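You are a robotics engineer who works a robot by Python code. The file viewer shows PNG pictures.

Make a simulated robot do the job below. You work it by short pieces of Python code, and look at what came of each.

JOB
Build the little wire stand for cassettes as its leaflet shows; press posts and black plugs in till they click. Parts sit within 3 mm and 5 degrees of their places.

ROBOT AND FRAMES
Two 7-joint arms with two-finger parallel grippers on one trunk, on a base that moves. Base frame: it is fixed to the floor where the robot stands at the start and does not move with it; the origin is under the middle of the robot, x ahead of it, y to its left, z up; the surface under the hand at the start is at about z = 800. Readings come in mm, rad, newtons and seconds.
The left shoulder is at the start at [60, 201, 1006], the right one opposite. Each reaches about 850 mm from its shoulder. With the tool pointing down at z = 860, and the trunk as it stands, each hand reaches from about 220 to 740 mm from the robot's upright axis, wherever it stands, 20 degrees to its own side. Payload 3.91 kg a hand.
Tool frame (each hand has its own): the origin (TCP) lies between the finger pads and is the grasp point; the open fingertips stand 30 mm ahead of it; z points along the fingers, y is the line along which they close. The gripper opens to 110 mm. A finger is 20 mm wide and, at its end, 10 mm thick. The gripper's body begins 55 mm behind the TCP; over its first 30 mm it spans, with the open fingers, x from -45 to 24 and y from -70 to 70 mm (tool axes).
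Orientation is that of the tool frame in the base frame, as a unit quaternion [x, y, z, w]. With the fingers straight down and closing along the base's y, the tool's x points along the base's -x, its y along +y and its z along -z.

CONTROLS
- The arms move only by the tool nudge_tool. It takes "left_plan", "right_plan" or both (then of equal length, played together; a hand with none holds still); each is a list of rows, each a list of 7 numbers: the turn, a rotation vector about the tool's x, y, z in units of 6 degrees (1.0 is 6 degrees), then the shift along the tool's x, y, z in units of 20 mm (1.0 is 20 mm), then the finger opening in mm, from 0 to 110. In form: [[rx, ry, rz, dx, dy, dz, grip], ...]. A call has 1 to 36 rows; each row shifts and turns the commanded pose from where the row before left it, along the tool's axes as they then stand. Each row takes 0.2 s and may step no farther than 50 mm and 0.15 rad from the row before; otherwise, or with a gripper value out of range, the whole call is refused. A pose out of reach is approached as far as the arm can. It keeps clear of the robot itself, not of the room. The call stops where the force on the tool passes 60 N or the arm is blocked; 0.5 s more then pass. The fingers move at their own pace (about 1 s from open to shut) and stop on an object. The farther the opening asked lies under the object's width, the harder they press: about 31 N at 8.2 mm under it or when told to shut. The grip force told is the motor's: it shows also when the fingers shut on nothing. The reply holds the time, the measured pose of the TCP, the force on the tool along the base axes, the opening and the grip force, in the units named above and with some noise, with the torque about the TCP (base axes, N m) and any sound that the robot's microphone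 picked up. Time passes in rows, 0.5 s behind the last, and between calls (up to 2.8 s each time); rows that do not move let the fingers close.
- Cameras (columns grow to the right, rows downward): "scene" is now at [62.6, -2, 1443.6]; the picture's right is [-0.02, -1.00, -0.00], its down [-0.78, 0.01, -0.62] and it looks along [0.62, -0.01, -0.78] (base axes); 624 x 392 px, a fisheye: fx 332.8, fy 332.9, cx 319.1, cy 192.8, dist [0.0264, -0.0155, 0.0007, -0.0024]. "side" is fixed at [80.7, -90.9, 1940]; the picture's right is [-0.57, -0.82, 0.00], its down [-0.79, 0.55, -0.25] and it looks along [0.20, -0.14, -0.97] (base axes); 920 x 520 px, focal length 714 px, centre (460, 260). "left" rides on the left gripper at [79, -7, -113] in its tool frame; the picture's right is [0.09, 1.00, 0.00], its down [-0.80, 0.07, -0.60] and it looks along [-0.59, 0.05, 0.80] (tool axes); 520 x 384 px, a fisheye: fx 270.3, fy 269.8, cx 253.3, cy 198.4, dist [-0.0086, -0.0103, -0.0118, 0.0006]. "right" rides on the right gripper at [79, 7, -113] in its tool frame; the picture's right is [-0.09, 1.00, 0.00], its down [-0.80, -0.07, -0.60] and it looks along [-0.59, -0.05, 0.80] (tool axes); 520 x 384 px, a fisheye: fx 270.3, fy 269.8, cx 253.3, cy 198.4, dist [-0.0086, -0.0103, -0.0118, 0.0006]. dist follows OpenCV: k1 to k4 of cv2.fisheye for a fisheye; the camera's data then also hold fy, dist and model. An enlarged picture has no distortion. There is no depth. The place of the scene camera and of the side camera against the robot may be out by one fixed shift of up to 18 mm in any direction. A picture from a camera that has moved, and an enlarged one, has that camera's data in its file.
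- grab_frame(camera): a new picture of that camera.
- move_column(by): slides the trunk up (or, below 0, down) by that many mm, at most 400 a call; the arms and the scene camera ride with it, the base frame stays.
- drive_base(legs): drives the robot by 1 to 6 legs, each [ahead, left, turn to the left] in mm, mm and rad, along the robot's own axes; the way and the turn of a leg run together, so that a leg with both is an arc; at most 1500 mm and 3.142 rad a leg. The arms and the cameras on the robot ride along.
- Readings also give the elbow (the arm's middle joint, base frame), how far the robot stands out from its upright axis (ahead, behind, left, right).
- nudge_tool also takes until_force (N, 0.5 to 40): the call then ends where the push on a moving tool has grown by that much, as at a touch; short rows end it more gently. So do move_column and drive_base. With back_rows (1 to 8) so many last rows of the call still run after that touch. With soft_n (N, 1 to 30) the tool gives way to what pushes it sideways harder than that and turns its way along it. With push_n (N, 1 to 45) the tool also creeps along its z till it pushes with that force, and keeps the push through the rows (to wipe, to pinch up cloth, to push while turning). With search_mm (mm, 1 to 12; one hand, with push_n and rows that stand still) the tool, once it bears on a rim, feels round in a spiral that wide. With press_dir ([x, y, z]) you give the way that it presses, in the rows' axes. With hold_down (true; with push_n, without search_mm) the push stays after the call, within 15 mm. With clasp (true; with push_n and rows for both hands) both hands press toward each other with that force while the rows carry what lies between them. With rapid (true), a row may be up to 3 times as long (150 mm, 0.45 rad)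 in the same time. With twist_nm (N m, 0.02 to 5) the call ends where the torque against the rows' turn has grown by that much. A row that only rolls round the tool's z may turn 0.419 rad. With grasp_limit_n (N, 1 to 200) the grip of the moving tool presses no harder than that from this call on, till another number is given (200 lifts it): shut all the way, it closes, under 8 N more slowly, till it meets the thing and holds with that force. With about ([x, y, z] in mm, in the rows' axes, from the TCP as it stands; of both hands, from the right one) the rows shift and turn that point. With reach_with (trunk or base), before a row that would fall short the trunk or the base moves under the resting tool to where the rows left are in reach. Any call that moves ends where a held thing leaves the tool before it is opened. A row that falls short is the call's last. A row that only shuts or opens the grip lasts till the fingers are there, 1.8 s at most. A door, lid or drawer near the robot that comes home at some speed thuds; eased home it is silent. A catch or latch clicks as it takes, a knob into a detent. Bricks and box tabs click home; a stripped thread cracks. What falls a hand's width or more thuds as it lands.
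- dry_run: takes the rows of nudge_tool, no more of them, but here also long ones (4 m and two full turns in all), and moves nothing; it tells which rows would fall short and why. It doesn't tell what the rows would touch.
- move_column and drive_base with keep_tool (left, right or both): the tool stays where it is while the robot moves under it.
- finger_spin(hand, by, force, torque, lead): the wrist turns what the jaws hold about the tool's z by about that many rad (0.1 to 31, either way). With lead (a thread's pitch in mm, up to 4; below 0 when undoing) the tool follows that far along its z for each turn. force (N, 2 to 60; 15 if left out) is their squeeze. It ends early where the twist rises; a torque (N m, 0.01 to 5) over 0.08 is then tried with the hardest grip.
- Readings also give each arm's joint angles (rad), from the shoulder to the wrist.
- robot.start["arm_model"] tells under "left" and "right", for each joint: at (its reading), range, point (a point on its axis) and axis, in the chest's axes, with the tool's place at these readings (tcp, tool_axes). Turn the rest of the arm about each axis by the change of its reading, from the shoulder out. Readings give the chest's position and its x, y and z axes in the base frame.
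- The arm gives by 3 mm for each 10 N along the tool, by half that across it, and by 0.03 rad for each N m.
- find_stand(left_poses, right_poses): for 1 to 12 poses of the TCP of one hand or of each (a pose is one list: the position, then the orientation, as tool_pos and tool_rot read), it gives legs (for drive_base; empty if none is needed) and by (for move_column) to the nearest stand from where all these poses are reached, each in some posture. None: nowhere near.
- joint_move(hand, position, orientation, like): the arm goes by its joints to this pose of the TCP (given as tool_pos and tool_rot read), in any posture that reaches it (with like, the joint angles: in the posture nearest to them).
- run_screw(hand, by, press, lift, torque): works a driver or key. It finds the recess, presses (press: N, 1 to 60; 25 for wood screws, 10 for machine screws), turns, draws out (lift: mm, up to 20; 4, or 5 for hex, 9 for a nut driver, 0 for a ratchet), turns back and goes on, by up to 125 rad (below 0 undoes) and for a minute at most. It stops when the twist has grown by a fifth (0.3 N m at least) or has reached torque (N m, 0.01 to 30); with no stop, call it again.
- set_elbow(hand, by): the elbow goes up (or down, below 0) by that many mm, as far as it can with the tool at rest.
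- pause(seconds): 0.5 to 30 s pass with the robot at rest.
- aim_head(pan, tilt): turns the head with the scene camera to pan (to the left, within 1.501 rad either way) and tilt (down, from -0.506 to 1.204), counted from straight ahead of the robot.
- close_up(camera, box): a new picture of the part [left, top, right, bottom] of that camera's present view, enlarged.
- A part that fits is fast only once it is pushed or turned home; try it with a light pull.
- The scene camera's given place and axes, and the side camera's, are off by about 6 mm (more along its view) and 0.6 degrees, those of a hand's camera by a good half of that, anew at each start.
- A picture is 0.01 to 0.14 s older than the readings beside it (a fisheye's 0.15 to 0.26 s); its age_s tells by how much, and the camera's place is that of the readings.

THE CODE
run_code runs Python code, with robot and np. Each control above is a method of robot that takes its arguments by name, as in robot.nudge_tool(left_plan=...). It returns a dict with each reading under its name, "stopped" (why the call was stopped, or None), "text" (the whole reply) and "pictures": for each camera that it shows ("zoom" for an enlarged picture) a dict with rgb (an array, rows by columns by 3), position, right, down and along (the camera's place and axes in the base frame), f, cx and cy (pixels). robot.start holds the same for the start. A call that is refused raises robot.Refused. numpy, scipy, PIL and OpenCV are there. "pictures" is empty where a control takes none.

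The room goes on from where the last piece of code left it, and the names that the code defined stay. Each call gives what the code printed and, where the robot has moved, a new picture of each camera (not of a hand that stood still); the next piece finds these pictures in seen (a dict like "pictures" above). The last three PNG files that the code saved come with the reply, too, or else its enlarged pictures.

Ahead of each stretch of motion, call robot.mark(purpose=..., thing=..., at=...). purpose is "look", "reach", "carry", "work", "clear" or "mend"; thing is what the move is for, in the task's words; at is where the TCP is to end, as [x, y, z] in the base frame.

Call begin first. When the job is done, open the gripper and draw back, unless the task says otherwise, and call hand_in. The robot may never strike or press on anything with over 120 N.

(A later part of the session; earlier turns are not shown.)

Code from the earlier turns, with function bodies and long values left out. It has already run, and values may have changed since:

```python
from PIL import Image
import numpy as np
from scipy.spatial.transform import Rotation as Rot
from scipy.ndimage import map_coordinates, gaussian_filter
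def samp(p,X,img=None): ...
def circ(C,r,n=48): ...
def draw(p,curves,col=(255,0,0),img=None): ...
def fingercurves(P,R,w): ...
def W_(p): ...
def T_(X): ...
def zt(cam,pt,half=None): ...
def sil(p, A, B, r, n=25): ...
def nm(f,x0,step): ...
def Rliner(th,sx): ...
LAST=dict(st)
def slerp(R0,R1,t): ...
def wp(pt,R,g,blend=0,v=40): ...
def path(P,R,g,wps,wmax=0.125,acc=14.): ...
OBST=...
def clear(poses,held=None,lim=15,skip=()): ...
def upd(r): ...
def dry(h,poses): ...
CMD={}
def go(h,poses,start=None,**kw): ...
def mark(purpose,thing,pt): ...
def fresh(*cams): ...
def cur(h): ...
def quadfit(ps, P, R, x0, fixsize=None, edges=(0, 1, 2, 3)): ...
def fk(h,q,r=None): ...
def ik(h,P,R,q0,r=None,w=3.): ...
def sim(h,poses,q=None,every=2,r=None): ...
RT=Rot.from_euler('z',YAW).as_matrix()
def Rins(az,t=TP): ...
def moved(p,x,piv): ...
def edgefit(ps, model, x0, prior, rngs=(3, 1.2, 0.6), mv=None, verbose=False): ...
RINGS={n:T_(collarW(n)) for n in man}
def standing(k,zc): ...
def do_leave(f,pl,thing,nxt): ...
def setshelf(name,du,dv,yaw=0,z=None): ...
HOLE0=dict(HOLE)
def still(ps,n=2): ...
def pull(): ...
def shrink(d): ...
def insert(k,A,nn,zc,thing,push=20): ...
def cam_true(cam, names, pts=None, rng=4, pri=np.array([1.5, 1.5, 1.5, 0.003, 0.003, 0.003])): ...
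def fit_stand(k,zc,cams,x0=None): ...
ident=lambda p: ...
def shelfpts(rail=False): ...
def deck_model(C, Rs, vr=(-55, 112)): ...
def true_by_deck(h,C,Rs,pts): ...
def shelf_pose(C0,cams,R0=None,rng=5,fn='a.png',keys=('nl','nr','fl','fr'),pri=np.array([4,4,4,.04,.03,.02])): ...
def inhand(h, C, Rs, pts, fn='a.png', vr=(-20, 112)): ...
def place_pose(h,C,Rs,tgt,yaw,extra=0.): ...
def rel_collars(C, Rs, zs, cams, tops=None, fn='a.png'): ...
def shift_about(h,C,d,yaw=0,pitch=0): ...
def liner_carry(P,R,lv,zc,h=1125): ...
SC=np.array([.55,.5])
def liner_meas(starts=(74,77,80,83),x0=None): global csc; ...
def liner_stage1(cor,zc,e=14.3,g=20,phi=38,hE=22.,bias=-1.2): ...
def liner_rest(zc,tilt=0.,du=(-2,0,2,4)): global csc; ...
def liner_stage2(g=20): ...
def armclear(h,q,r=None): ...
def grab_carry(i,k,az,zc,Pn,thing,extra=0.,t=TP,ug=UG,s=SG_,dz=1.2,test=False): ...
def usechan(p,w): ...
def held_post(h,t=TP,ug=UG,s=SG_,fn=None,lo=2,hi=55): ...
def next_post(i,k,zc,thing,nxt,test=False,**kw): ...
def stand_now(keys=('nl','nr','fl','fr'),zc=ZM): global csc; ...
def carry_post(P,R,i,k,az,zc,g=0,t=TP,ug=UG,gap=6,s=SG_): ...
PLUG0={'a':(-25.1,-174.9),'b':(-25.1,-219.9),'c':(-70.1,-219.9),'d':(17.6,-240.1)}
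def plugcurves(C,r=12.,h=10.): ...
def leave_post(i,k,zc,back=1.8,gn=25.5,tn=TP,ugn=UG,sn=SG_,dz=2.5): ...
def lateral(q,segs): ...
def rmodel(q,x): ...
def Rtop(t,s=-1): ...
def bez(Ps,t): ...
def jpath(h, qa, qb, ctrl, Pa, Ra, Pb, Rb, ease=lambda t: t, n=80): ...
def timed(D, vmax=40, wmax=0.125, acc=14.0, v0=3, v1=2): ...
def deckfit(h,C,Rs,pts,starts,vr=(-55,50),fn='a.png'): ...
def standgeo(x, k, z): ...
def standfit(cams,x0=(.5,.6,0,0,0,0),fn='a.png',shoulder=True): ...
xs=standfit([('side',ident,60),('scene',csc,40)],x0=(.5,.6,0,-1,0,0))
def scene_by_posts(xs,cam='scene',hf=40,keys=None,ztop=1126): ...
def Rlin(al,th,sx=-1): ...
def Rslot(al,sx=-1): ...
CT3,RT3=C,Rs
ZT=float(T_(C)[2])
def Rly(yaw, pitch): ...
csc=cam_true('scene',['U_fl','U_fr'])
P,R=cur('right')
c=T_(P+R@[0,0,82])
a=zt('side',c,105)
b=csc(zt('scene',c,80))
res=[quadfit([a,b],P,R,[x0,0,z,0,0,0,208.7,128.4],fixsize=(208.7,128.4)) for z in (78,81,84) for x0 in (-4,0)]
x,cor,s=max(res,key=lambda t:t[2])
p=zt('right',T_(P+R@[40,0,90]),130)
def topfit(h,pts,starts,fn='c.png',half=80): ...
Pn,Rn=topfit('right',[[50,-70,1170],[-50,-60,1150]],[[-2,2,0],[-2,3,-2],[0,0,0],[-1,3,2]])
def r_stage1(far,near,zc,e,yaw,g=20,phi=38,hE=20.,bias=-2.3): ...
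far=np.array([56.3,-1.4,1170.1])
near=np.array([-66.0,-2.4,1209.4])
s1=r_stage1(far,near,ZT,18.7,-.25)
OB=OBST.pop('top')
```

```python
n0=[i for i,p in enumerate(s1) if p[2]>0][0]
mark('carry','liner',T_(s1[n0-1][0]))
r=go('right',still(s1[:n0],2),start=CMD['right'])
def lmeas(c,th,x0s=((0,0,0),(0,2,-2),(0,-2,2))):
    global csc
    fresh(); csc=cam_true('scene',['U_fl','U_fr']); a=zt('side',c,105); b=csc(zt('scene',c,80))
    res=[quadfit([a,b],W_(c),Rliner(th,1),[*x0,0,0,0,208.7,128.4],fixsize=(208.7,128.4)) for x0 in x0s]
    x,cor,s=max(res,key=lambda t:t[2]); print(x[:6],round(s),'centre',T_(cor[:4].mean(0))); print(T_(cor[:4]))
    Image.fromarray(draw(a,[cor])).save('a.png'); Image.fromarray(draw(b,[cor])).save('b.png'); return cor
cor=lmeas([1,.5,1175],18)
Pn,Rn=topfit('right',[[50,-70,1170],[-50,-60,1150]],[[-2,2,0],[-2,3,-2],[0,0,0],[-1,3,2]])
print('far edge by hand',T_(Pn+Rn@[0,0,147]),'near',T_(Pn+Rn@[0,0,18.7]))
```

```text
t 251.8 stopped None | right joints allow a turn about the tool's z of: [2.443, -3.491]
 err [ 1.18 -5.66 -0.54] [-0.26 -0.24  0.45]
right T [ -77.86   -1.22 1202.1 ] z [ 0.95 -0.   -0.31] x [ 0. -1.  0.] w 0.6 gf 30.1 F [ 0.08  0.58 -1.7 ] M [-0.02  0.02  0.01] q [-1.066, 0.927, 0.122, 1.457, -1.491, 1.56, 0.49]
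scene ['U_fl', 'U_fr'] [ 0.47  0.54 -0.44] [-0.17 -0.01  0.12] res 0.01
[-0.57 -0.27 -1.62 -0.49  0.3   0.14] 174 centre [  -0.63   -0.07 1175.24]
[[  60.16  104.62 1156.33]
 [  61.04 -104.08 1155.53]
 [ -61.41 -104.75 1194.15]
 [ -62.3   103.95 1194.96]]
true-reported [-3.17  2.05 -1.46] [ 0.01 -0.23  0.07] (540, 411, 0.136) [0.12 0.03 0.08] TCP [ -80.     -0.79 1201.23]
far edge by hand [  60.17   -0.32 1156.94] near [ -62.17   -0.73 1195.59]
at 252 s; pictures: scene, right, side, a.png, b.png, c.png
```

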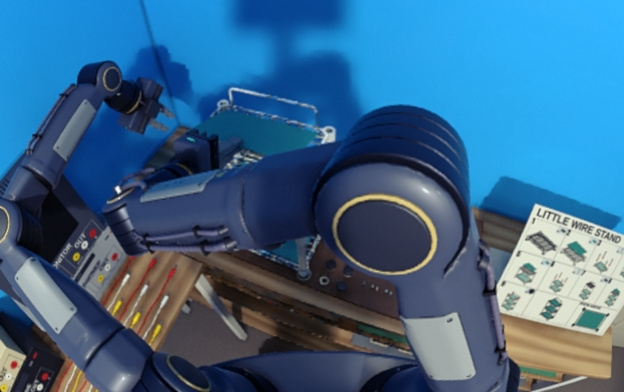

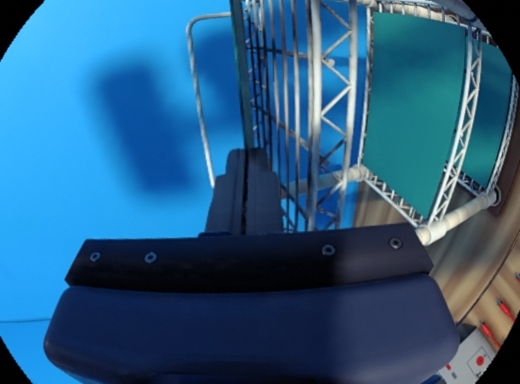

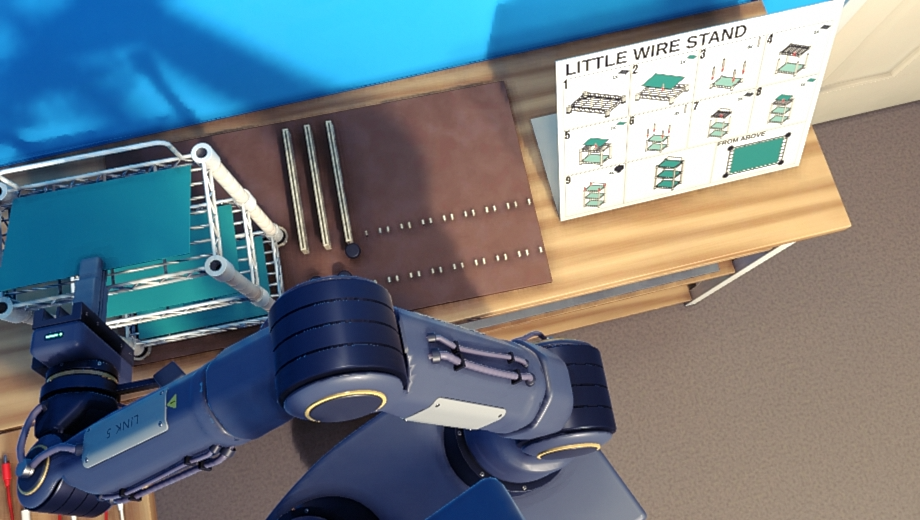

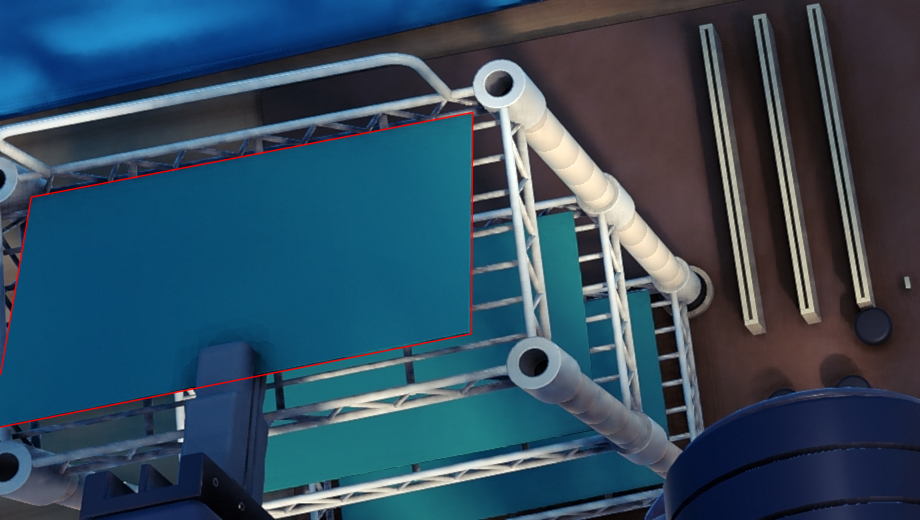

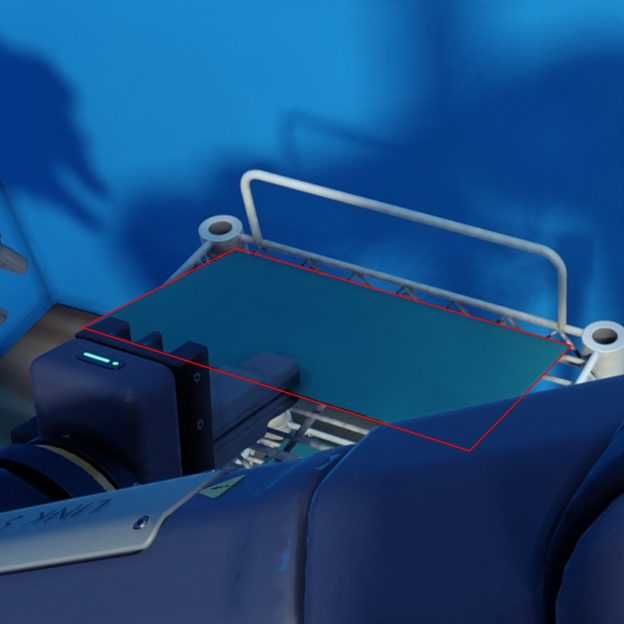

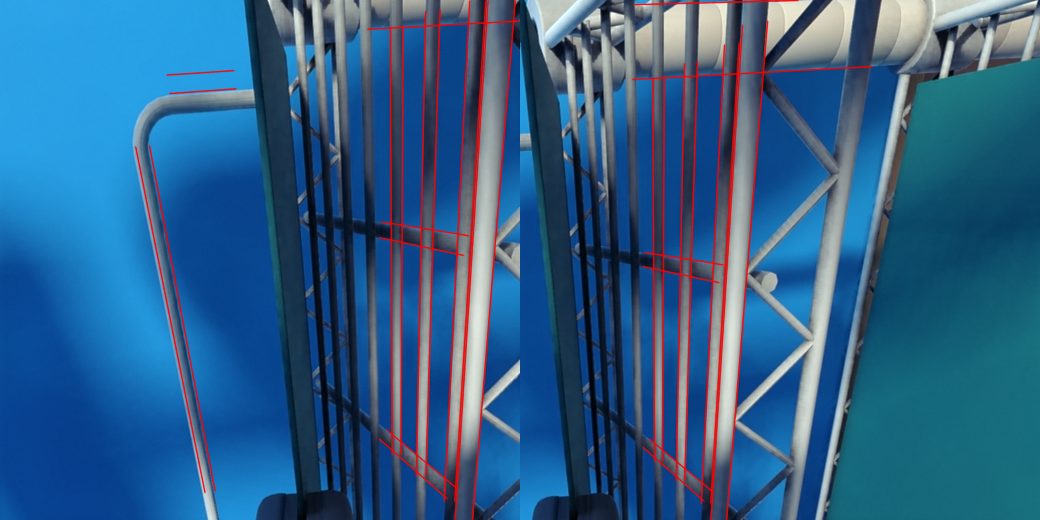

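```python
dd=RT@np.array([1.4,.3,-.7])
s1b=[(s1[n0-1][0]+dd,s1[n0-1][1],0)]+[(P+dd,R,g) for P,R,g in s1[n0:]]
mark('carry','liner',T_(s1b[-1][0]))
r=go('right',still(s1b,2),start=CMD['right'])
cor=lmeas([0,.5,ZT+5.5],9)
```

```text
t 254.1 stopped None | right joints allow a turn about the tool's z of: [2.793, -3.316]
 err [ 0.44 -4.87 -0.63] [-0.11 -0.5   0.07]
right T [ -73.1     1.37 1195.4 ] z [ 0.79 -0.01 -0.61] x [-0. -1.  0.] w 20.3 gf 0.2 F [ 0.43 -0.25  0.6 ] M [-0.02  0.    0.04] q [-0.944, 0.876, 0.236, 1.349, -1.251, 1.487, 0.309]
scene ['U_fl'] [-0.2  -0.14 -0.36] [-0.05  0.06  0.  ] res 0.0
[ 0.06 -2.15  2.66  0.62  0.56  0.75] 158 centre [   2.29    0.56 1162.19]
[[  64.8   105.53 1152.98]
 [  66.38 -103.14 1149.95]
 [ -60.21 -104.41 1171.4 ]
 [ -61.79  104.26 1174.43]]
at 254 s; pictures: scene, right, side, a.png, b.png
```

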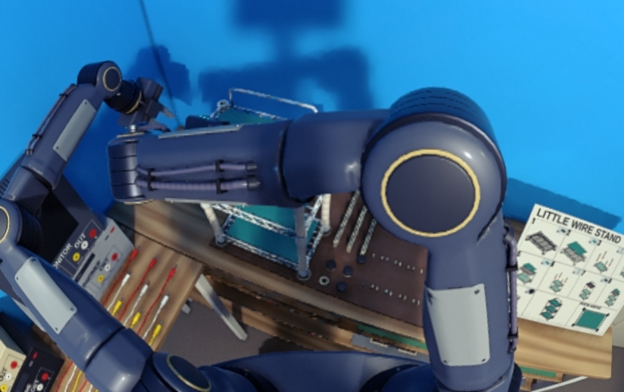

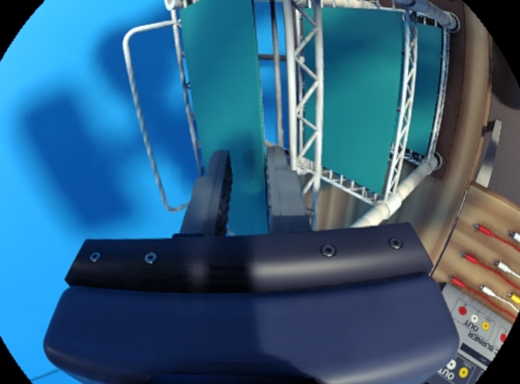

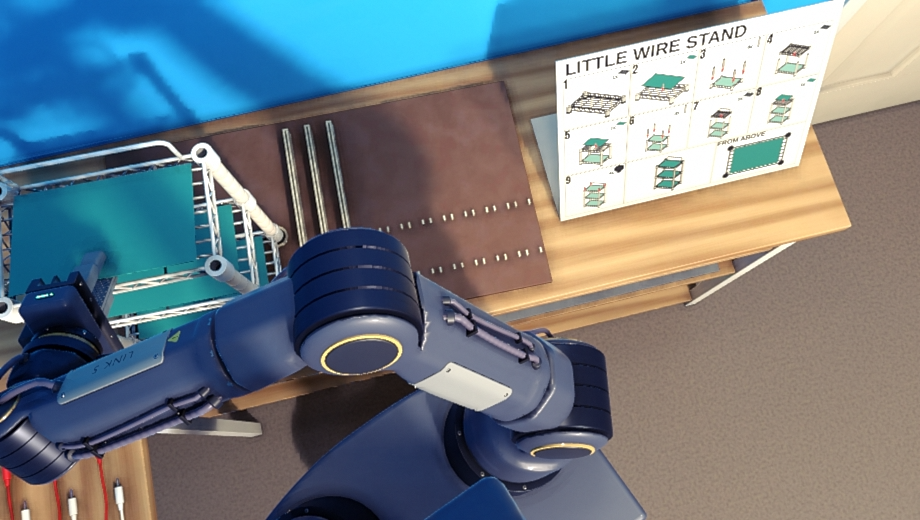

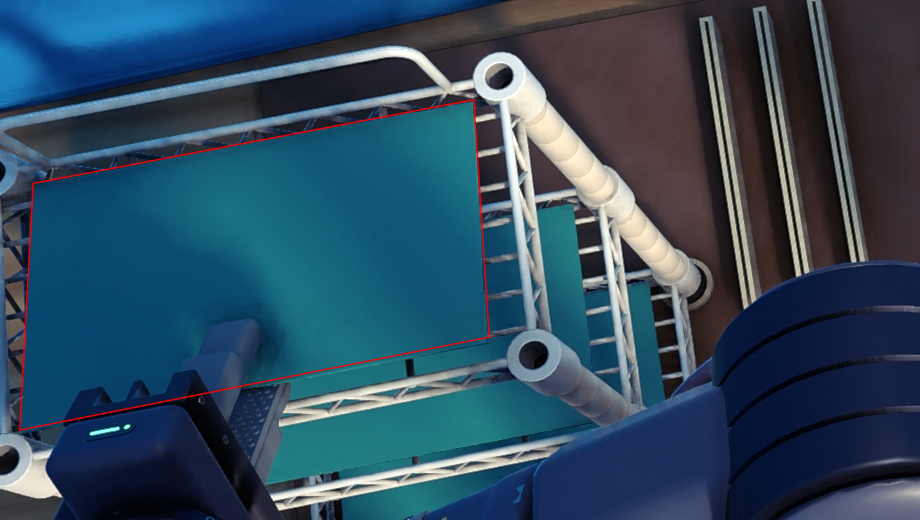

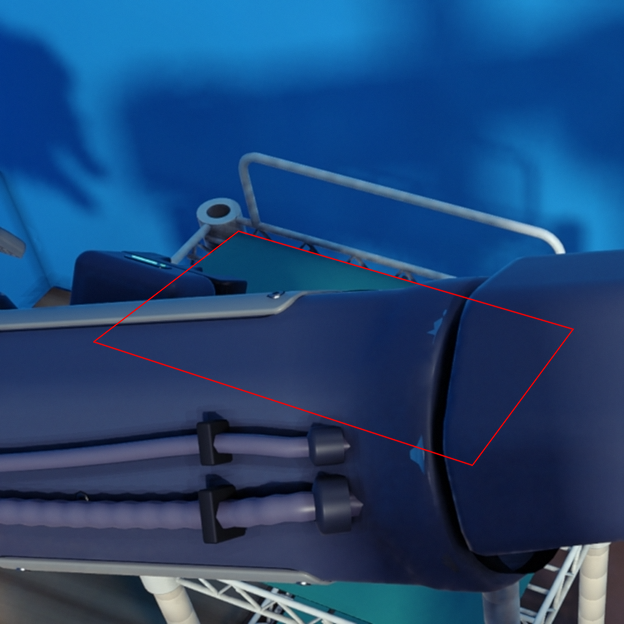

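```python
pts=fk('right',np.array(LAST['right_joint angles']))
print('links',np.linalg.norm(pts[2][3]-pts[2][1]),np.linalg.norm(pts[2][5]-pts[2][3]),np.linalg.norm(pts[0]-pts[2][5]),T_(pts[2][1]))
def Rp(az,t,sx=1):
    R=Rins(az,np.radians(90-t)); return R if sx>0 else R@np.diag([-1.,-1,1])
def plugTCP(B,R,t,sc=-3.,hc=1.5):
    # B: centre of the head's underside (table); the fingers' lowest corner lies sc ahead of the axis and hc above B
    z=R[:,2]; a=np.array([z[0],z[1],0]); a/=np.linalg.norm(a); dn=R[:,0]*(1 if R[2,0]<0 else -1)
    return W_(B)+a*sc+[0,0,hc]-dn*10-z*30
q0=np.array([-.6,1.,.3,.7,-.4,1.3,-.5])
for az in (75,82,90):
  for t in (25,30,35,40):
    R=Rp(az,t); o=[]
    for hv in (0,16):
        P=plugTCP([70.5,120.5,ZT+hv],R,t); q,e=ik('right',P,R,q0,w=1); q,e=ik('right',P,R,q); o.append((round(q[3],2),round(e,1)))
    print(az,t,o,q)
print(PLUG0)
p=zt('side',[-25,-205,820],45); Image.fromarray(np.asarray(p['rgb']).astype(np.uint8)).save('a.png')
p=zt('scene',[-25,-205,820],30); Image.fromarray(np.asarray(p['rgb']).astype(np.uint8)).save('b.png')
p=zt('side',[-110,-90,1230],150); Image.fromarray(np.asarray(p['rgb']).astype(np.uint8)).save('c.png')
```

```text
links 338.0256902360524 312.0465948187243 205.00073768901632 [-291.51 -468.88 1135.84]
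75 25 [(np.float64(0.06), np.float64(0.0)), (np.float64(0.03), np.float64(4.9))] [-0.65  1.35  0.27  0.03 -0.42  1.53 -0.3 ]
75 30 [(np.float64(0.5), np.float64(0.0)), (np.float64(0.41), np.float64(0.0))] [-0.6   1.18  0.26  0.41 -0.39  1.28 -0.24]
75 35 [(np.float64(0.7), np.float64(0.0)), (np.float64(0.64), np.float64(0.0))] [-0.56  1.07  0.25  0.64 -0.36  1.08 -0.21]
75 40 [(np.float64(0.85), np.float64(0.0)), (np.float64(0.81), np.float64(0.0))] [-0.53  1.    0.25  0.81 -0.35  0.9  -0.2 ]
82 25 [(np.float64(0.03), np.float64(3.3)), (np.float64(0.03), np.float64(8.3))] [-0.64  1.35  0.29  0.03 -0.4   1.55 -0.43]
82 30 [(np.float64(0.43), np.float64(0.0)), (np.float64(0.33), np.float64(0.0))] [-0.58  1.21  0.3   0.33 -0.37  1.34 -0.39]
82 35 [(np.float64(0.64), np.float64(0.0)), (np.float64(0.58), np.float64(0.0))] [-0.53  1.1   0.31  0.58 -0.34  1.13 -0.37]
82 40 [(np.float64(0.8), np.float64(0.0)), (np.float64(0.75), np.float64(0.0))] [-0.48  1.03  0.33  0.75 -0.31  0.96 -0.37]
90 25 [(np.float64(0.03), np.float64(8.5)), (np.float64(0.03), np.float64(13.5))] [-0.62  1.35  0.32  0.03 -0.37  1.57 -0.57]
90 30 [(np.float64(0.29), np.float64(0.0)), (np.float64(0.11), np.float64(0.0))] [-0.59  1.32  0.35  0.11 -0.35  1.48 -0.57]
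90 35 [(np.float64(0.54), np.float64(0.0)), (np.float64(0.47), np.float64(0.0))] [-0.51  1.15  0.37  0.47 -0.31  1.23 -0.54]
90 40 [(np.float64(0.71), np.float64(0.0)), (np.float64(0.65), np.float64(0.0))] [-0.45  1.08  0.4   0.65 -0.28  1.06 -0.55]
{'a': (-25.1, -174.9), 'b': (-25.1, -219.9), 'c': (-70.1, -219.9), 'd': (17.6, -240.1)}
at 254 s; pictures: a.png, b.png, c.png
```

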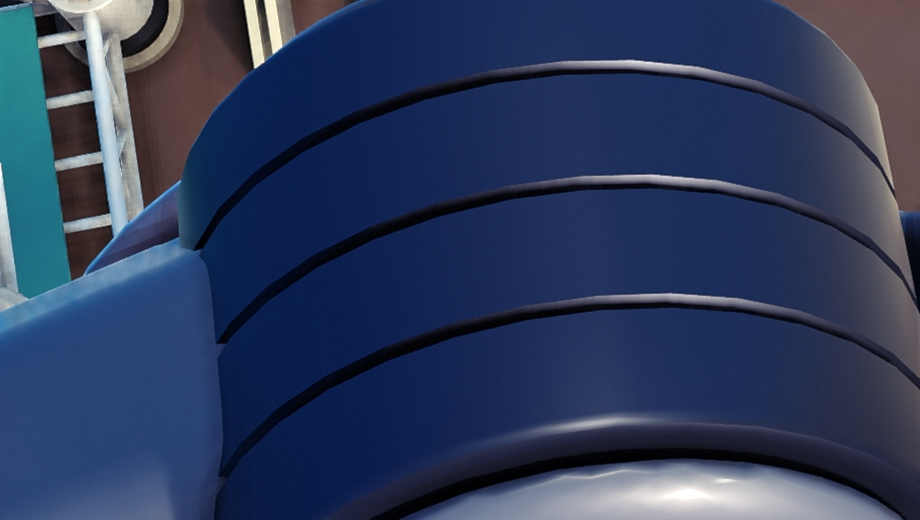

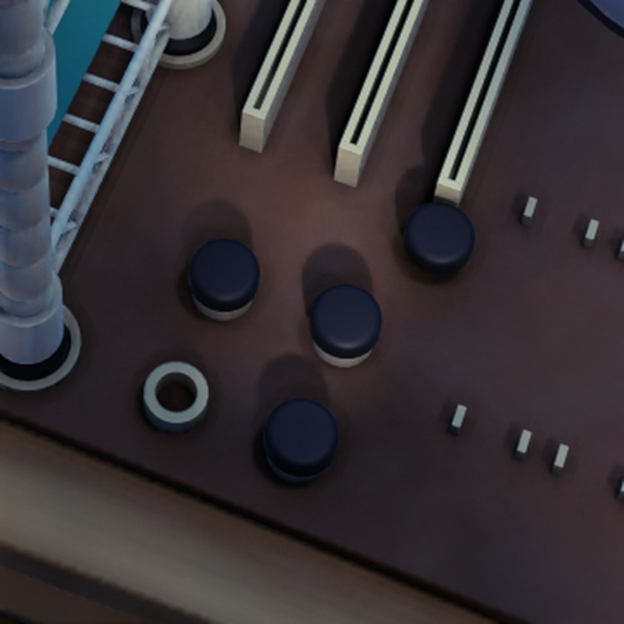

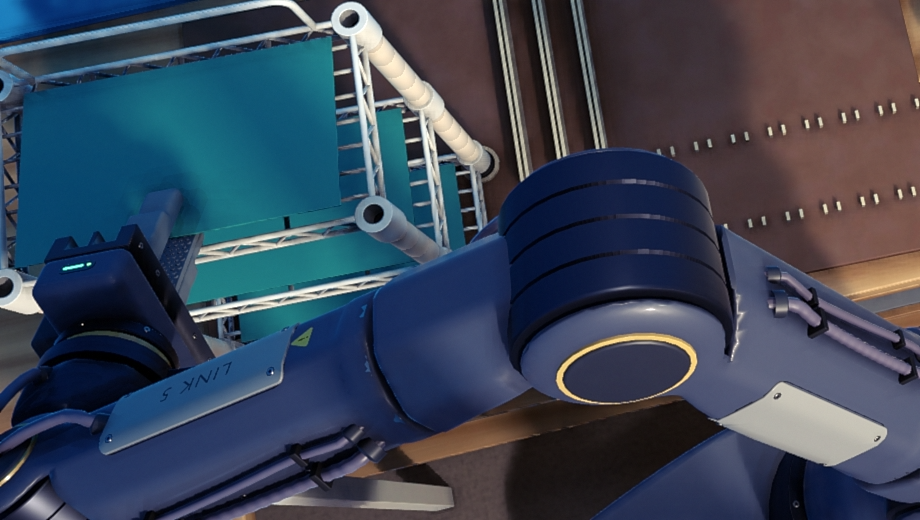

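```python
P1,R1=CMD['right']; s2=[(P1-R1[:,2]*s+R1[:,1]*dz,R1,20) for s,dz in ((3,.5),(8,1.2),(14,2),(21,2.3),(32,2),(44,0),(50,0))]
print(clear(s2,lim=8))
mark('clear','liner',T_(s2[-1][0]))
r=go('right',still(s2,2),start=CMD['right'])
def flatfit(zc,cams,fn='a.png',x0s=((0,0,0),(2,0,0),(-2,0,0))):
    # liner lying flat: du,dv,yaw from its outline (top face 2 mm over the deck)
    c=np.array([SC[0],SC[1],zc-4.0]); ps=[cc(zt(n,c,hf)) for n,cc,hf in cams]
    for p in ps:
        a=np.asarray(p['rgb']).astype(float); p['_teal']=gaussian_filter(np.clip((a[...,1]-a[...,0])/(a[...,1]+a[...,0]+15),0,.4)*250,.8)
    def geo(x):
        Rl=RT@Rot.from_euler('z',x[2],degrees=True).as_matrix(); return W_(c+[x[0],x[1],0]),Rl
    t=np.linspace(-.97,.97,60); a,b=64.2,104.35
    E=[(np.stack([0*t+a,t*b,0*t],1),[1,0,0]),(np.stack([0*t-a,t*b,0*t],1),[-1,0,0]),(np.stack([t*a,0*t+b,0*t],1),[0,1,0]),(np.stack([t*a,0*t-b,0*t],1),[0,-1,0])]
    def sc(x):
        C,Rl=geo(x); s=0
        for p in ps:
            for X,n in E:
                X=C+X@Rl.T; n=Rl@n; s+=np.mean(np.clip(samp(p,X-n*.7,p['_teal'])-samp(p,X+n*.7,p['_teal']),0,None))
        return -s
    best=None
    for x in x0s:
        for st_ in (1.5,.5): r=nm(sc,np.array(x,float),st_); x=r.x
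        if best is None or r.fun<best.fun: best=r
    C,Rl=geo(best.x); cor=C+np.array([[a,b,0],[a,-b,0],[-a,-b,0],[-a,b,0],[a,b,0]])@Rl.T
    print('liner du,dv,yaw',best.x,round(-best.fun)); Image.fromarray(draw(ps[0],[cor])).save(fn); return best.x
fresh(); x=flatfit(ZT,[('side',ident,105)])
p=zt('right',[0,-40,ZT],120); Image.fromarray(np.asarray(p['rgb']).astype(np.uint8)).save('b.png')
```

```text
{('fing', 'nrim'): (5.0, 0)}
t 256.0 stopped None | right joints allow a turn about the tool's z of: [2.793, -3.316]
 err [ 2.29 -5.1  -1.04] [-0.03 -0.48  0.09]
right T [-109.84   -0.29 1223.7 ] z [ 0.79 -0.01 -0.61] x [-0.01 -1.    0.  ] w 20.3 gf 0.1 F [0.22 0.75 0.6 ] M [ 0.   -0.01  0.01] q [-1.019, 0.853, 0.257, 1.307, -1.208, 1.581, 0.288]
liner du,dv,yaw [-1.99 -0.87 -0.23] 180
at 256 s; pictures: scene, right, side, a.png, b.png
```

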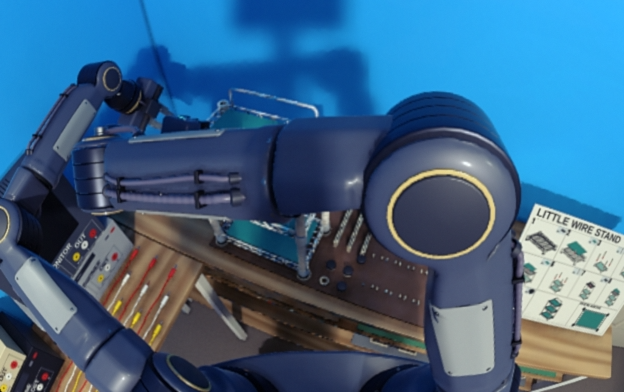

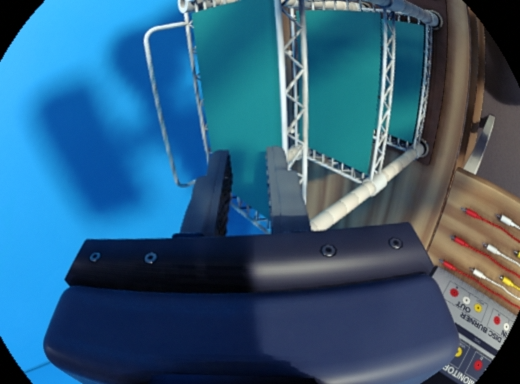

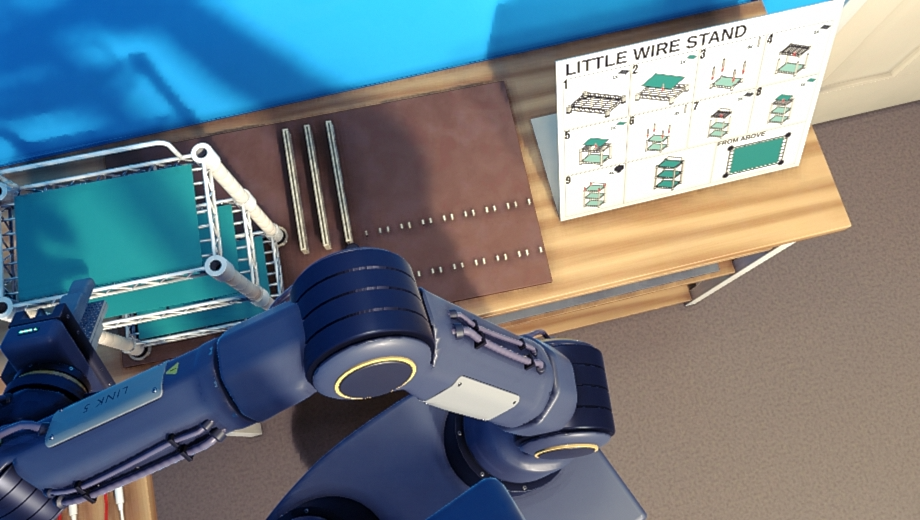

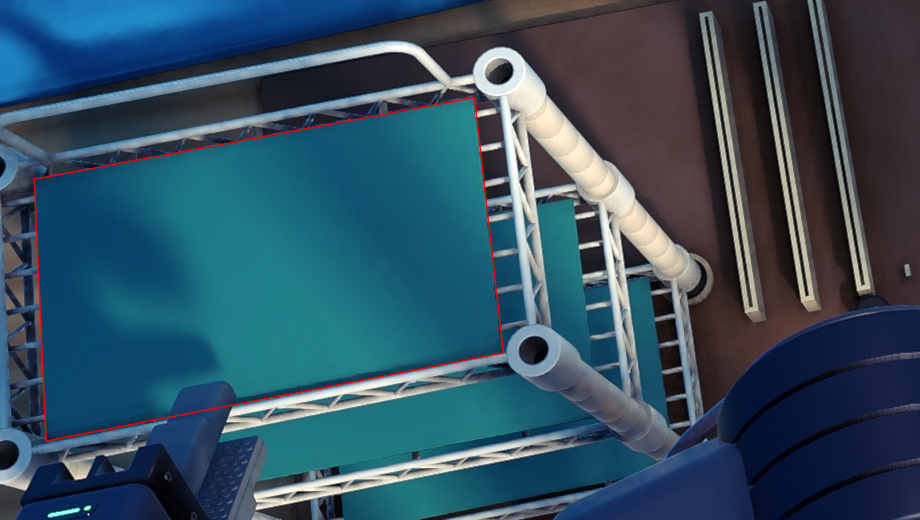

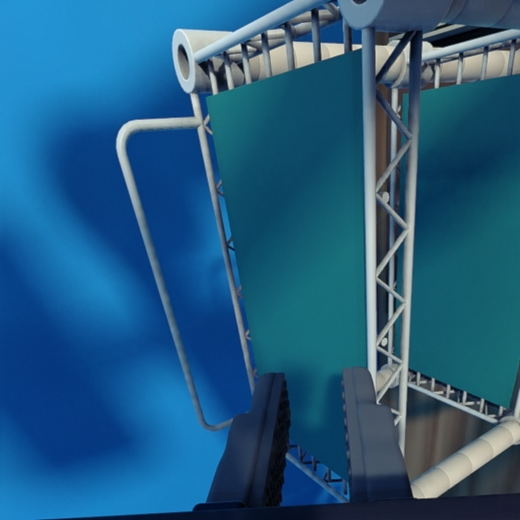

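```python
def edge_off(p,A,B,n,rng=5,n_=60,frac=.6):
    # offset along n (table) of the teal edge from the line A-B
    a=np.asarray(p['rgb']).astype(float); te=gaussian_filter(np.clip((a[...,1]-a[...,0])/(a[...,1]+a[...,0]+15),0,.4)*250,.8)
    X=W_(np.linspace(A,B,n_)); N=RT@np.array(n,float); ts=np.arange(-rng,rng,.05)
    s=[np.mean(np.clip(samp(p,X+N*(t-.35),te)-samp(p,X+N*(t+.35),te),0,None)) for t in ts]
    return round(ts[int(np.argmax(s))],2),round(max(s))
def wire_off(p,A,B,n,r):
    N=RT@np.array(n,float); A,B=W_(A),W_(B); usechan(p,[1,0,0])
    x,st_,sd=edgefit([p],lambda q,x:[(X,M_,1) for X,M_ in sil(q,A+N*x[0],B+N*x[0],r,40)],np.zeros(1),np.array([2.]),rngs=(1.8,.9,.5)); return round(x[0],2),st_[1]
def liner_report(zc,cam='side',c=ident,hf=40,c0=None):
    u,v=c0 if c0 is not None else SC; zt_,zb=zc-3.6,zc-5.6; o={}
    for nme,A,B,n,RA,RB in (('farR',[u+64,v-95,zt_],[u+64,v-20,zt_],[1,0,0],[u+70,v-90,zc-2.5],[u+70,v-20,zc-2.5]),('farL',[u+64,v+20,zt_],[u+64,v+95,zt_],[1,0,0],[u+70,v+20,zc-2.5],[u+70,v+90,zc-2.5]),
        ('left',[u-45,v+104,zt_],[u+45,v+104,zt_],[0,1,0],[u-45,v+120,zc-2.5],[u+45,v+120,zc-2.5]),('right',[u-45,v-104,zb],[u+45,v-104,zb],[0,-1,0],[u-45,v-120,zc-2.5],[u+45,v-120,zc-2.5])):
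        p=c(zt(cam,(np.array(A)+B+RA+RB)/4,hf)); e=edge_off(p,A,B,n); w=wire_off(p,RA,RB,n,2.1); o[nme]=(e,w,round(e[0]-w[0],2)); print(cam,nme,'edge',e,'rim',w,'rel',round(e[0]-w[0],2))
    return o
o=liner_report(ZT,hf=55)
```

```text
side farR edge (np.float64(-1.2), 34) rim (np.float64(0.52), 75) rel -1.72
side farL edge (np.float64(-1.65), 37) rim (np.float64(0.32), 51) rel -1.97
side left edge (np.float64(-0.9), 67) rim (np.float64(0.29), 9) rel -1.19
side right edge (np.float64(0.65), 34) rim (np.float64(-0.0), 61) rel 0.65
at 256 s; pictures: 1393_zoom.png, 1394_zoom.png, 1395_zoom.png
```

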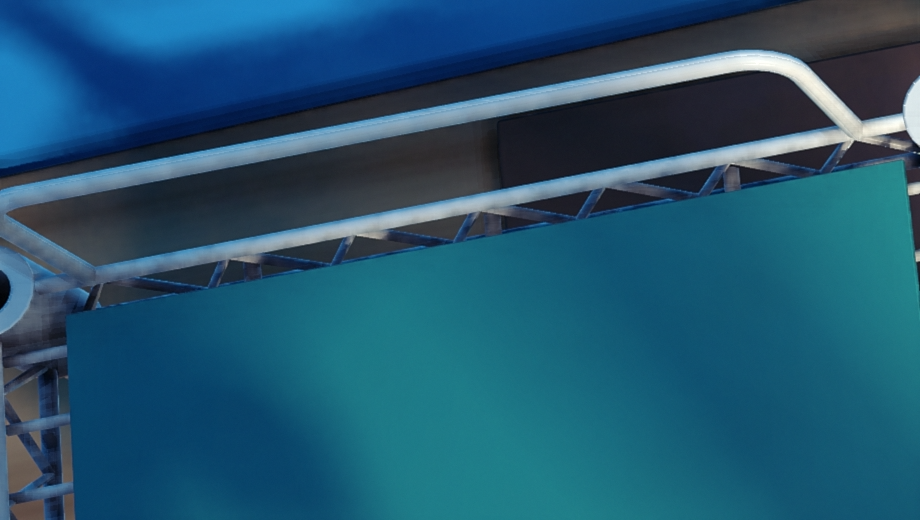

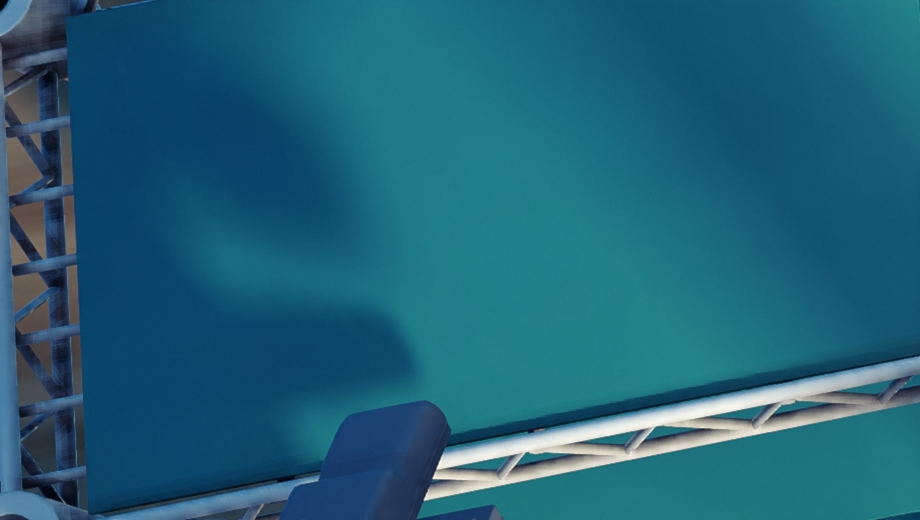

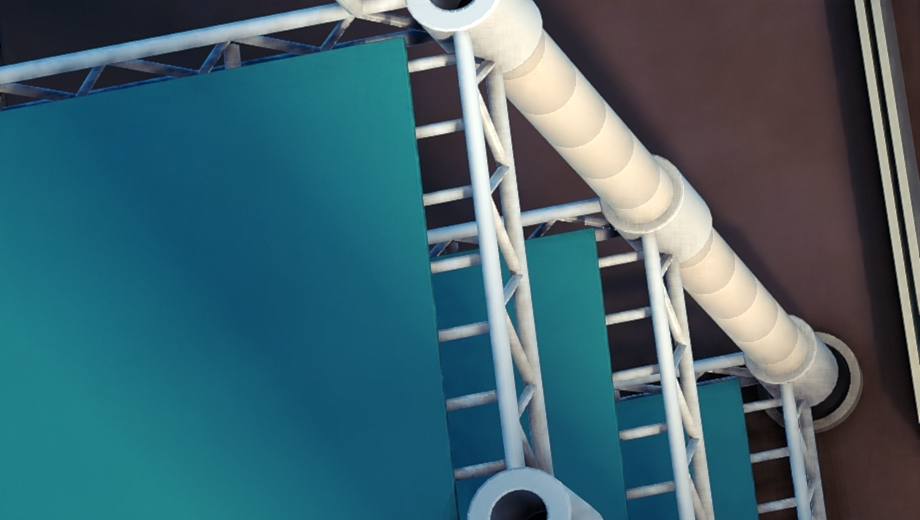

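```python
for k in ('deck','nrim','colfl','colfr','colnl','colnr'): OBST.pop(k,None)
OBST['top']=OB; OBST['rail']=((68,73.5),(-98,99),(ZT,ZT+48))
TPL=33; RPL=Rp(90,TPL); ZHB=818.5
def plug_hover(n,R,h=21): return plugTCP([*PLUG0[n],ZHB+h],R,TPL)
P,R=CMD['right']; Ph=plug_hover('c',RPL); th=T_(Ph); print(th)
wps=[wp([-100,-120,1235],slerp(R,RPL,.3),24,50,40),wp([-70,-235,1160],slerp(R,RPL,.75),30,60,40),wp(th+[0,-3,110],RPL,33,30,40),dict(P=Ph,R=RPL,g=33,b=0,v=34)]
pl=path(P,R,20,wps); print(len(pl),clear(pl,lim=30)); q=sim('right',pl,every=2); print(armclear('right',q),dry('right',pl))
```

```text
[ -70.1  -230.85  871.61]
17 {('fing', 'top'): (25.3, 5), ('fing', 'Plugb'): (12.8, 16), ('fing', 'Plugc'): (11.9, 16), ('fing', 'Pluga'): (29.7, 16)}
0 [-1.    0.82  0.27  1.33 -1.19  1.56  0.29] 0.0 elbow [-215. -308. 1423.]
2 [-0.89  0.58  0.32  1.59 -1.09  1.42  0.31] 0.0 elbow [-199. -386. 1450.]
4 [-0.7   0.28  0.35  1.86 -0.89  1.15  0.2 ] 0.0 elbow [-204. -491. 1462.]
6 [-0.49  0.06  0.26  2.08 -0.58  0.82 -0.14] 0.0 elbow [-232. -559. 1456.]
8 [-0.29  0.07  0.14  2.25 -0.23  0.52 -0.61] 0.0 elbow [-229. -561. 1455.]
10 [ 0.    0.3   0.27  2.34 -0.06  0.23 -0.92] 0.0 elbow [-157. -532. 1440.]
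12 [ 0.19  0.59  0.32  2.34 -0.11  0.01 -1.04] 0.0 elbow [ -72. -515. 1388.]
14 [ 0.2   0.81  0.23  2.31 -0.16 -0.17 -1.09] 0.0 elbow [ -22. -490. 1338.]
16 [ 0.21  0.9   0.21  2.28 -0.19 -0.23 -1.12] 0.0 elbow [  -6. -481. 1315.]
('B', 158) every row is in reach
at 256 s; pictures: scene, side
```

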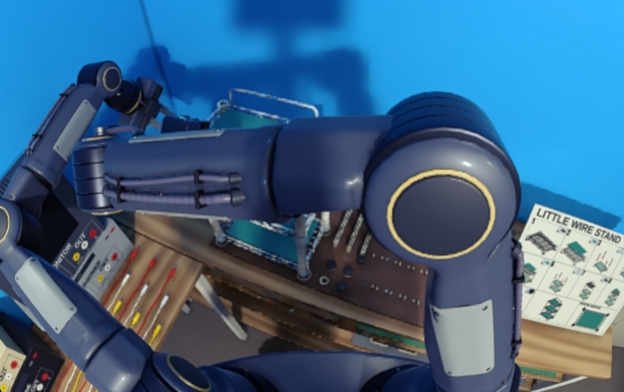

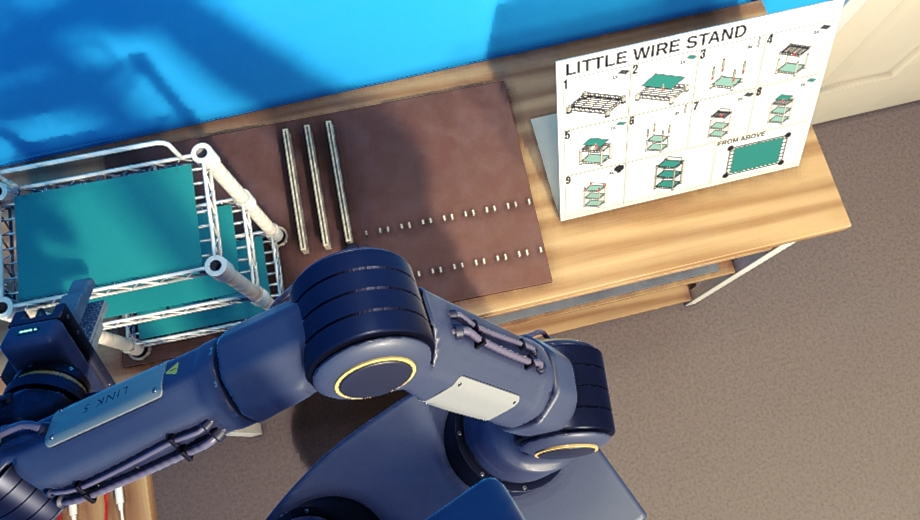

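```python
mark('reach','black plug',th)
r=go('right',still(pl),start=CMD['right'])
fresh(); P,R=cur('right')
ims=[]
for n in 'cb':
    p=zt('right',[*PLUG0[n],820],45); ims.append(draw(p,plugcurves(W_([*PLUG0[n],828]),12,9.5)+fingercurves(P,R,LAST['right_width'])))
p=zt('right',[-70,-174.6,816],45); ims.append(draw(p,[circ(W_([-70,-174.6,816]),11),circ(W_([-70,-174.6,816]),7)]))
Image.fromarray(np.hstack(ims)).save('a.png')
```

```text
t 260.9 stopped None | right joints allow a turn about the tool's z of: [6.283, -3.84]
 err [ 2.91 -4.57 -3.25] [ 0.11 -0.18  0.15]
right T [ -68.3  -233.58  870.3 ] z [-0.    0.55 -0.84] x [ 0.   -0.84 -0.55] w 32.5 gf 0.1 F [ 0.45 -0.03 -0.5 ] M [-0.01 -0.06 -0.01] q [0.229, 0.897, 0.215, 2.286, -0.183, -0.234, -1.134]
at 261 s; pictures: scene, right, side, a.png
```

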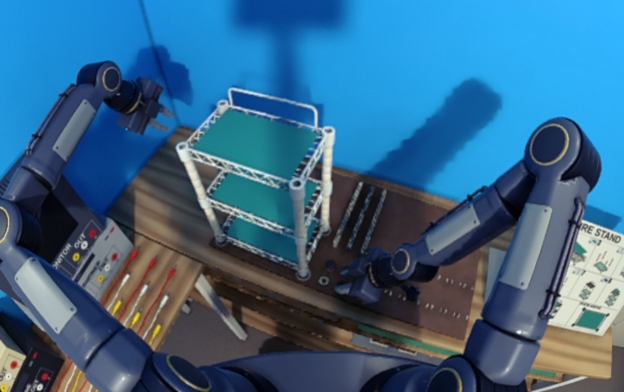

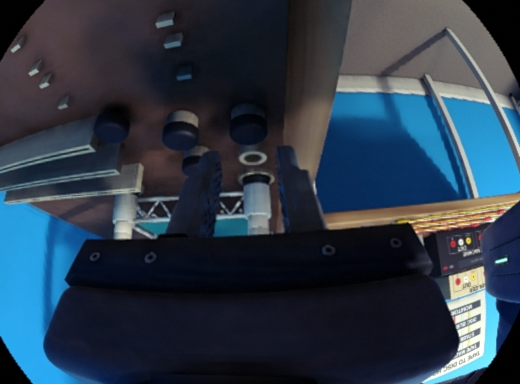

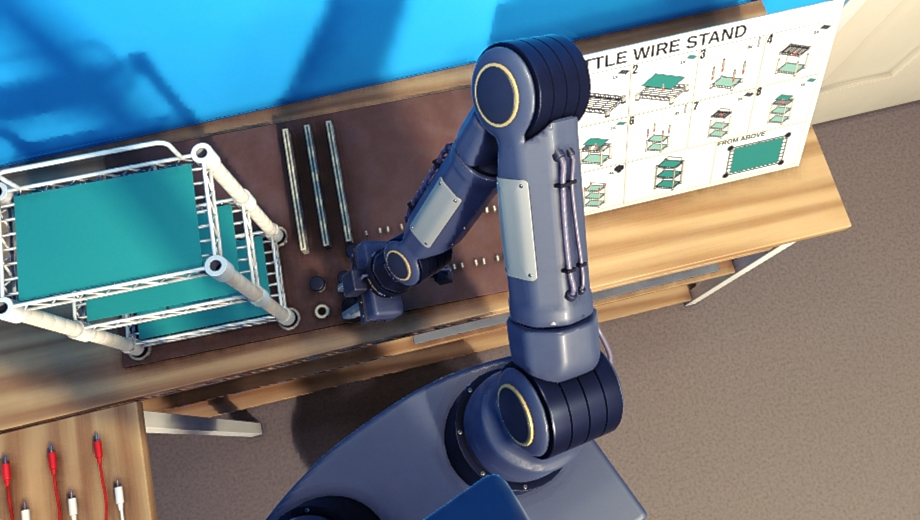

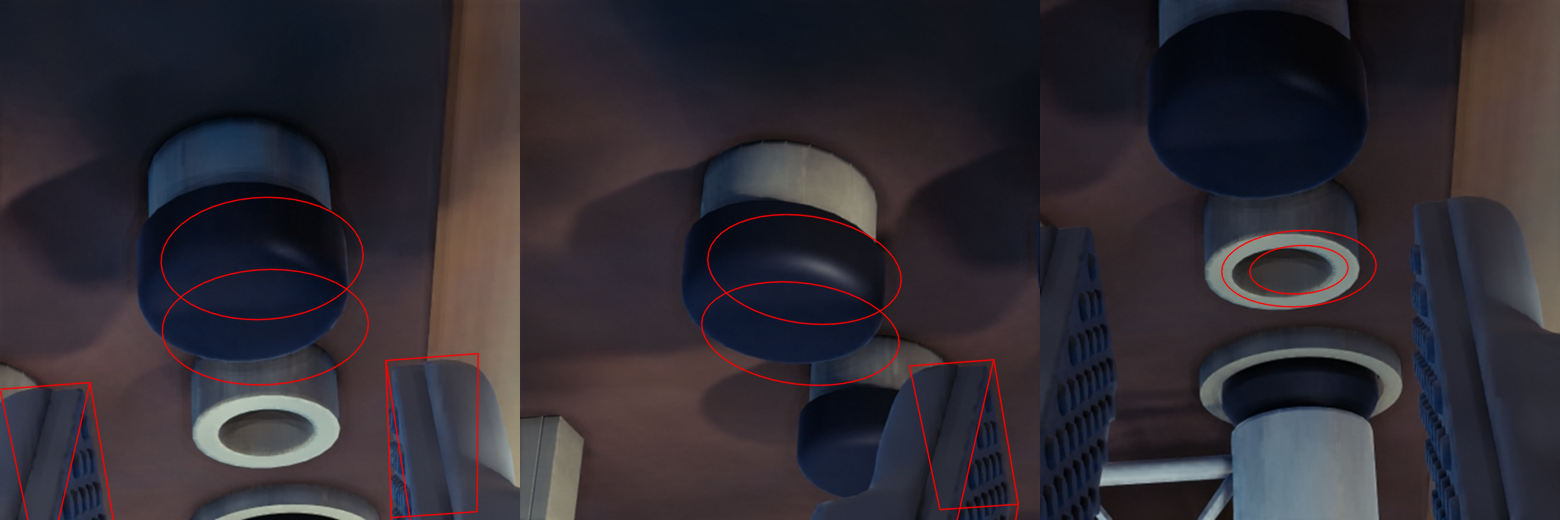

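```python
def arcm(q,C,r,a0,a1,n=20):
    w=(C-q['position'])@RT; az=np.degrees(np.arctan2(w[1],w[0])); th=np.radians(np.linspace(az+a0,az+a1,n)); e=np.stack([np.cos(th),np.sin(th),0*th],1)@RT.T
    return (C+r*e,e,0)
HOLD={'e':(-70.1,-174.9),'a':(-25.1,-174.9),'b':(-25.1,-219.9),'c':(-70.1,-219.9)}
def boost(p,g=.55):
    a=np.asarray(p['rgb']).astype(float).mean(2); p['_g0.8']=gaussian_filter(255*(a/255)**g*1.6,.8); return p
fresh(); P,R=cur('right')
ps=[]
for n in 'ebc':
    p=boost(zt('right',[*HOLD[n],818],40)); p['_n']=n; p['_c']='right'; ps.append(p)
p=zt('side',[*HOLD['e'],818],22); p['_n']='e'; p['_c']='side'; ps.append(p)
def model(q,x):
    hr,ro,ri,rh,zb,du,dv=x[6:13]; n=q['_n']; u,v=HOLD[n]; f=lambda z:W_([u+du,v+dv,z]); m=[]
    if n=='e':
        m+=[arcm(q,f(808+hr),ro,-180,180,40),arcm(q,f(808+hr),ri,-180,180,40)]
        if q['_c']=='right': m+=[(X,N,0) for X,N in sil(q,f(811),f(808+hr),ro,6)]
    else:
        m+=[arcm(q,f(808),ro,110,250,24),arcm(q,f(zb),rh,135,225,20)]+[(X,N,0) for X,N in sil(q,f(808.5),f(813),ro,6)]+[(X,N,0) for X,N in sil(q,f(zb+.5),f(zb+4.5),rh,6)]
    return m
x0=np.r_[RT@[-2.4,2,1.5],0,0,0,9,11,7,12.2,817.3,0,0]
x,st_,sd=edgefit(ps,model,x0,np.array([2,2,2,.003,.003,.003,2,1,1,1,2,1,1]),rngs=(2,1.2,.6,.4),mv=lambda p,x:moved(p,x[:6],P) if p['_c']=='right' else p)
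print(x[:3]@RT,np.degrees(x[3:6])@RT,x[6:],st_,sd)
Pn=P+x[:3]; Rn=Rot.from_rotvec(x[3:6]).as_matrix()@R; print('true-cmd',(Pn-CMD['right'][0])@RT); XP=x
ims=[]
for p in ps[:3]:
    q=moved(p,x[:6],P); q['rgb']=(255*(np.asarray(p['rgb'])/255.)**.55).astype(np.uint8); u,v=HOLD[p['_n']]
    ims.append(draw(q,[m[0] for m in model(q,x)]+([arcm(q,W_([u+x[11],v+x[12],z]),r_,-100,100)[0] for z,r_ in ((826,9.5),)] if p['_n']!='e' else [])))
Image.fromarray(np.hstack(ims)).save('a.png')
```

```text
[-1.48  0.92  0.92] [-0.06  0.08  0.07] [  7.33  10.98   7.17  12.31 817.67   0.77   0.45] (238, 226, 0.012) [0.16 0.17 0.12 0.   0.   0.   0.16 0.01 0.02 0.05 0.08 0.04 0.03]
true-cmd [ 1.43 -3.65 -2.33]
at 261 s; pictures: a.png
```

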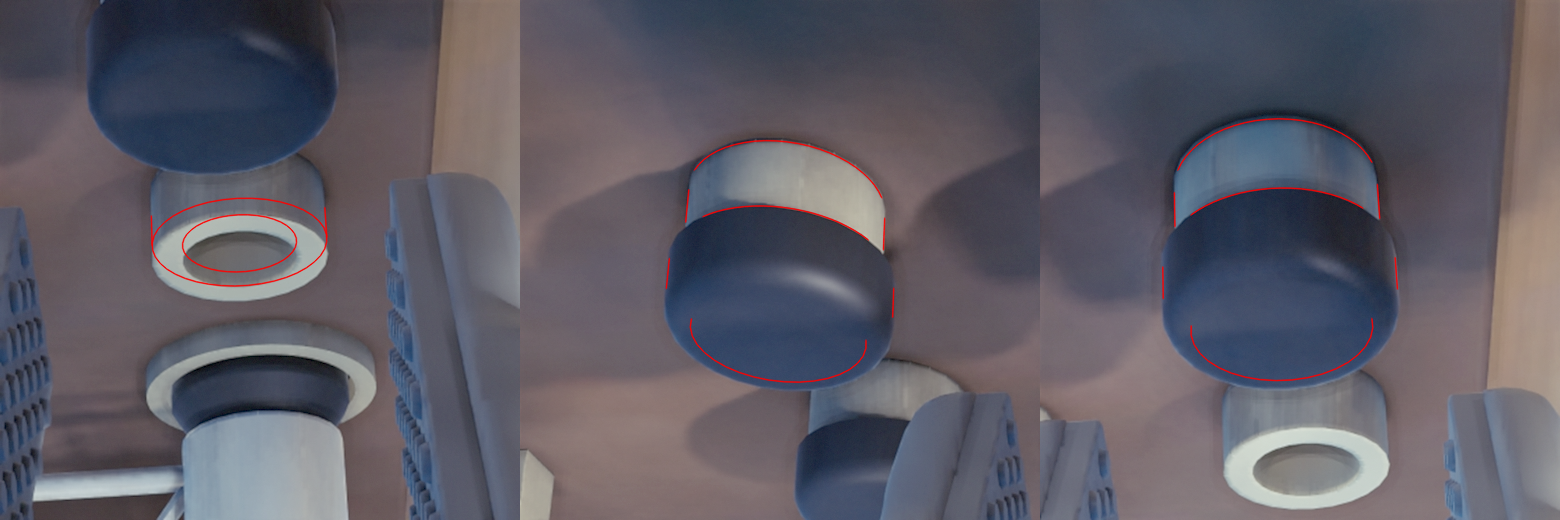

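```python
x0=np.r_[RT@[-1.8,1.2,1.],0,0,0,9.7,11,7.1,12.3,817.8,0.3,0.2]
x,st_,sd=edgefit(ps,model,x0,np.array([2,2,2,.003,.003,.003,2,1,1,1,2,1,1]),rngs=(1.5,1.,.6,.4),mv=lambda p,x:moved(p,x[:6],P) if p['_c']=='right' else p)
print(x[:3]@RT,np.degrees(x[3:6])@RT,x[6:],st_,sd)
Pn=P+x[:3]; Rn=Rot.from_rotvec(x[3:6]).as_matrix()@R; print('true-cmd',(Pn-CMD['right'][0])@RT); XP=x
ims=[]
for p in ps[:3]:
    q=moved(p,x[:6],P); q['rgb']=(255*(np.asarray(p['rgb'])/255.)**.55).astype(np.uint8); u,v=HOLD[p['_n']]
    ims.append(draw(q,[m[0] for m in model(q,x)]+([arcm(q,W_([u+x[11],v+x[12],z]),r_,-100,100)[0] for z,r_ in ((826.8,9.5),)] if p['_n']!='e' else [])))
Image.fromarray(np.hstack(ims)).save('a.png')
```

```text
[-1.98  0.39  0.93] [0.04 0.09 0.11] [  9.65  10.97   7.13  12.37 817.71   0.26   0.08] (296, 281, 0.01) [0.13 0.14 0.11 0.   0.   0.   0.12 0.01 0.02 0.04 0.08 0.03 0.03]
true-cmd [ 0.93 -4.18 -2.32]
at 261 s; pictures: a.png
```

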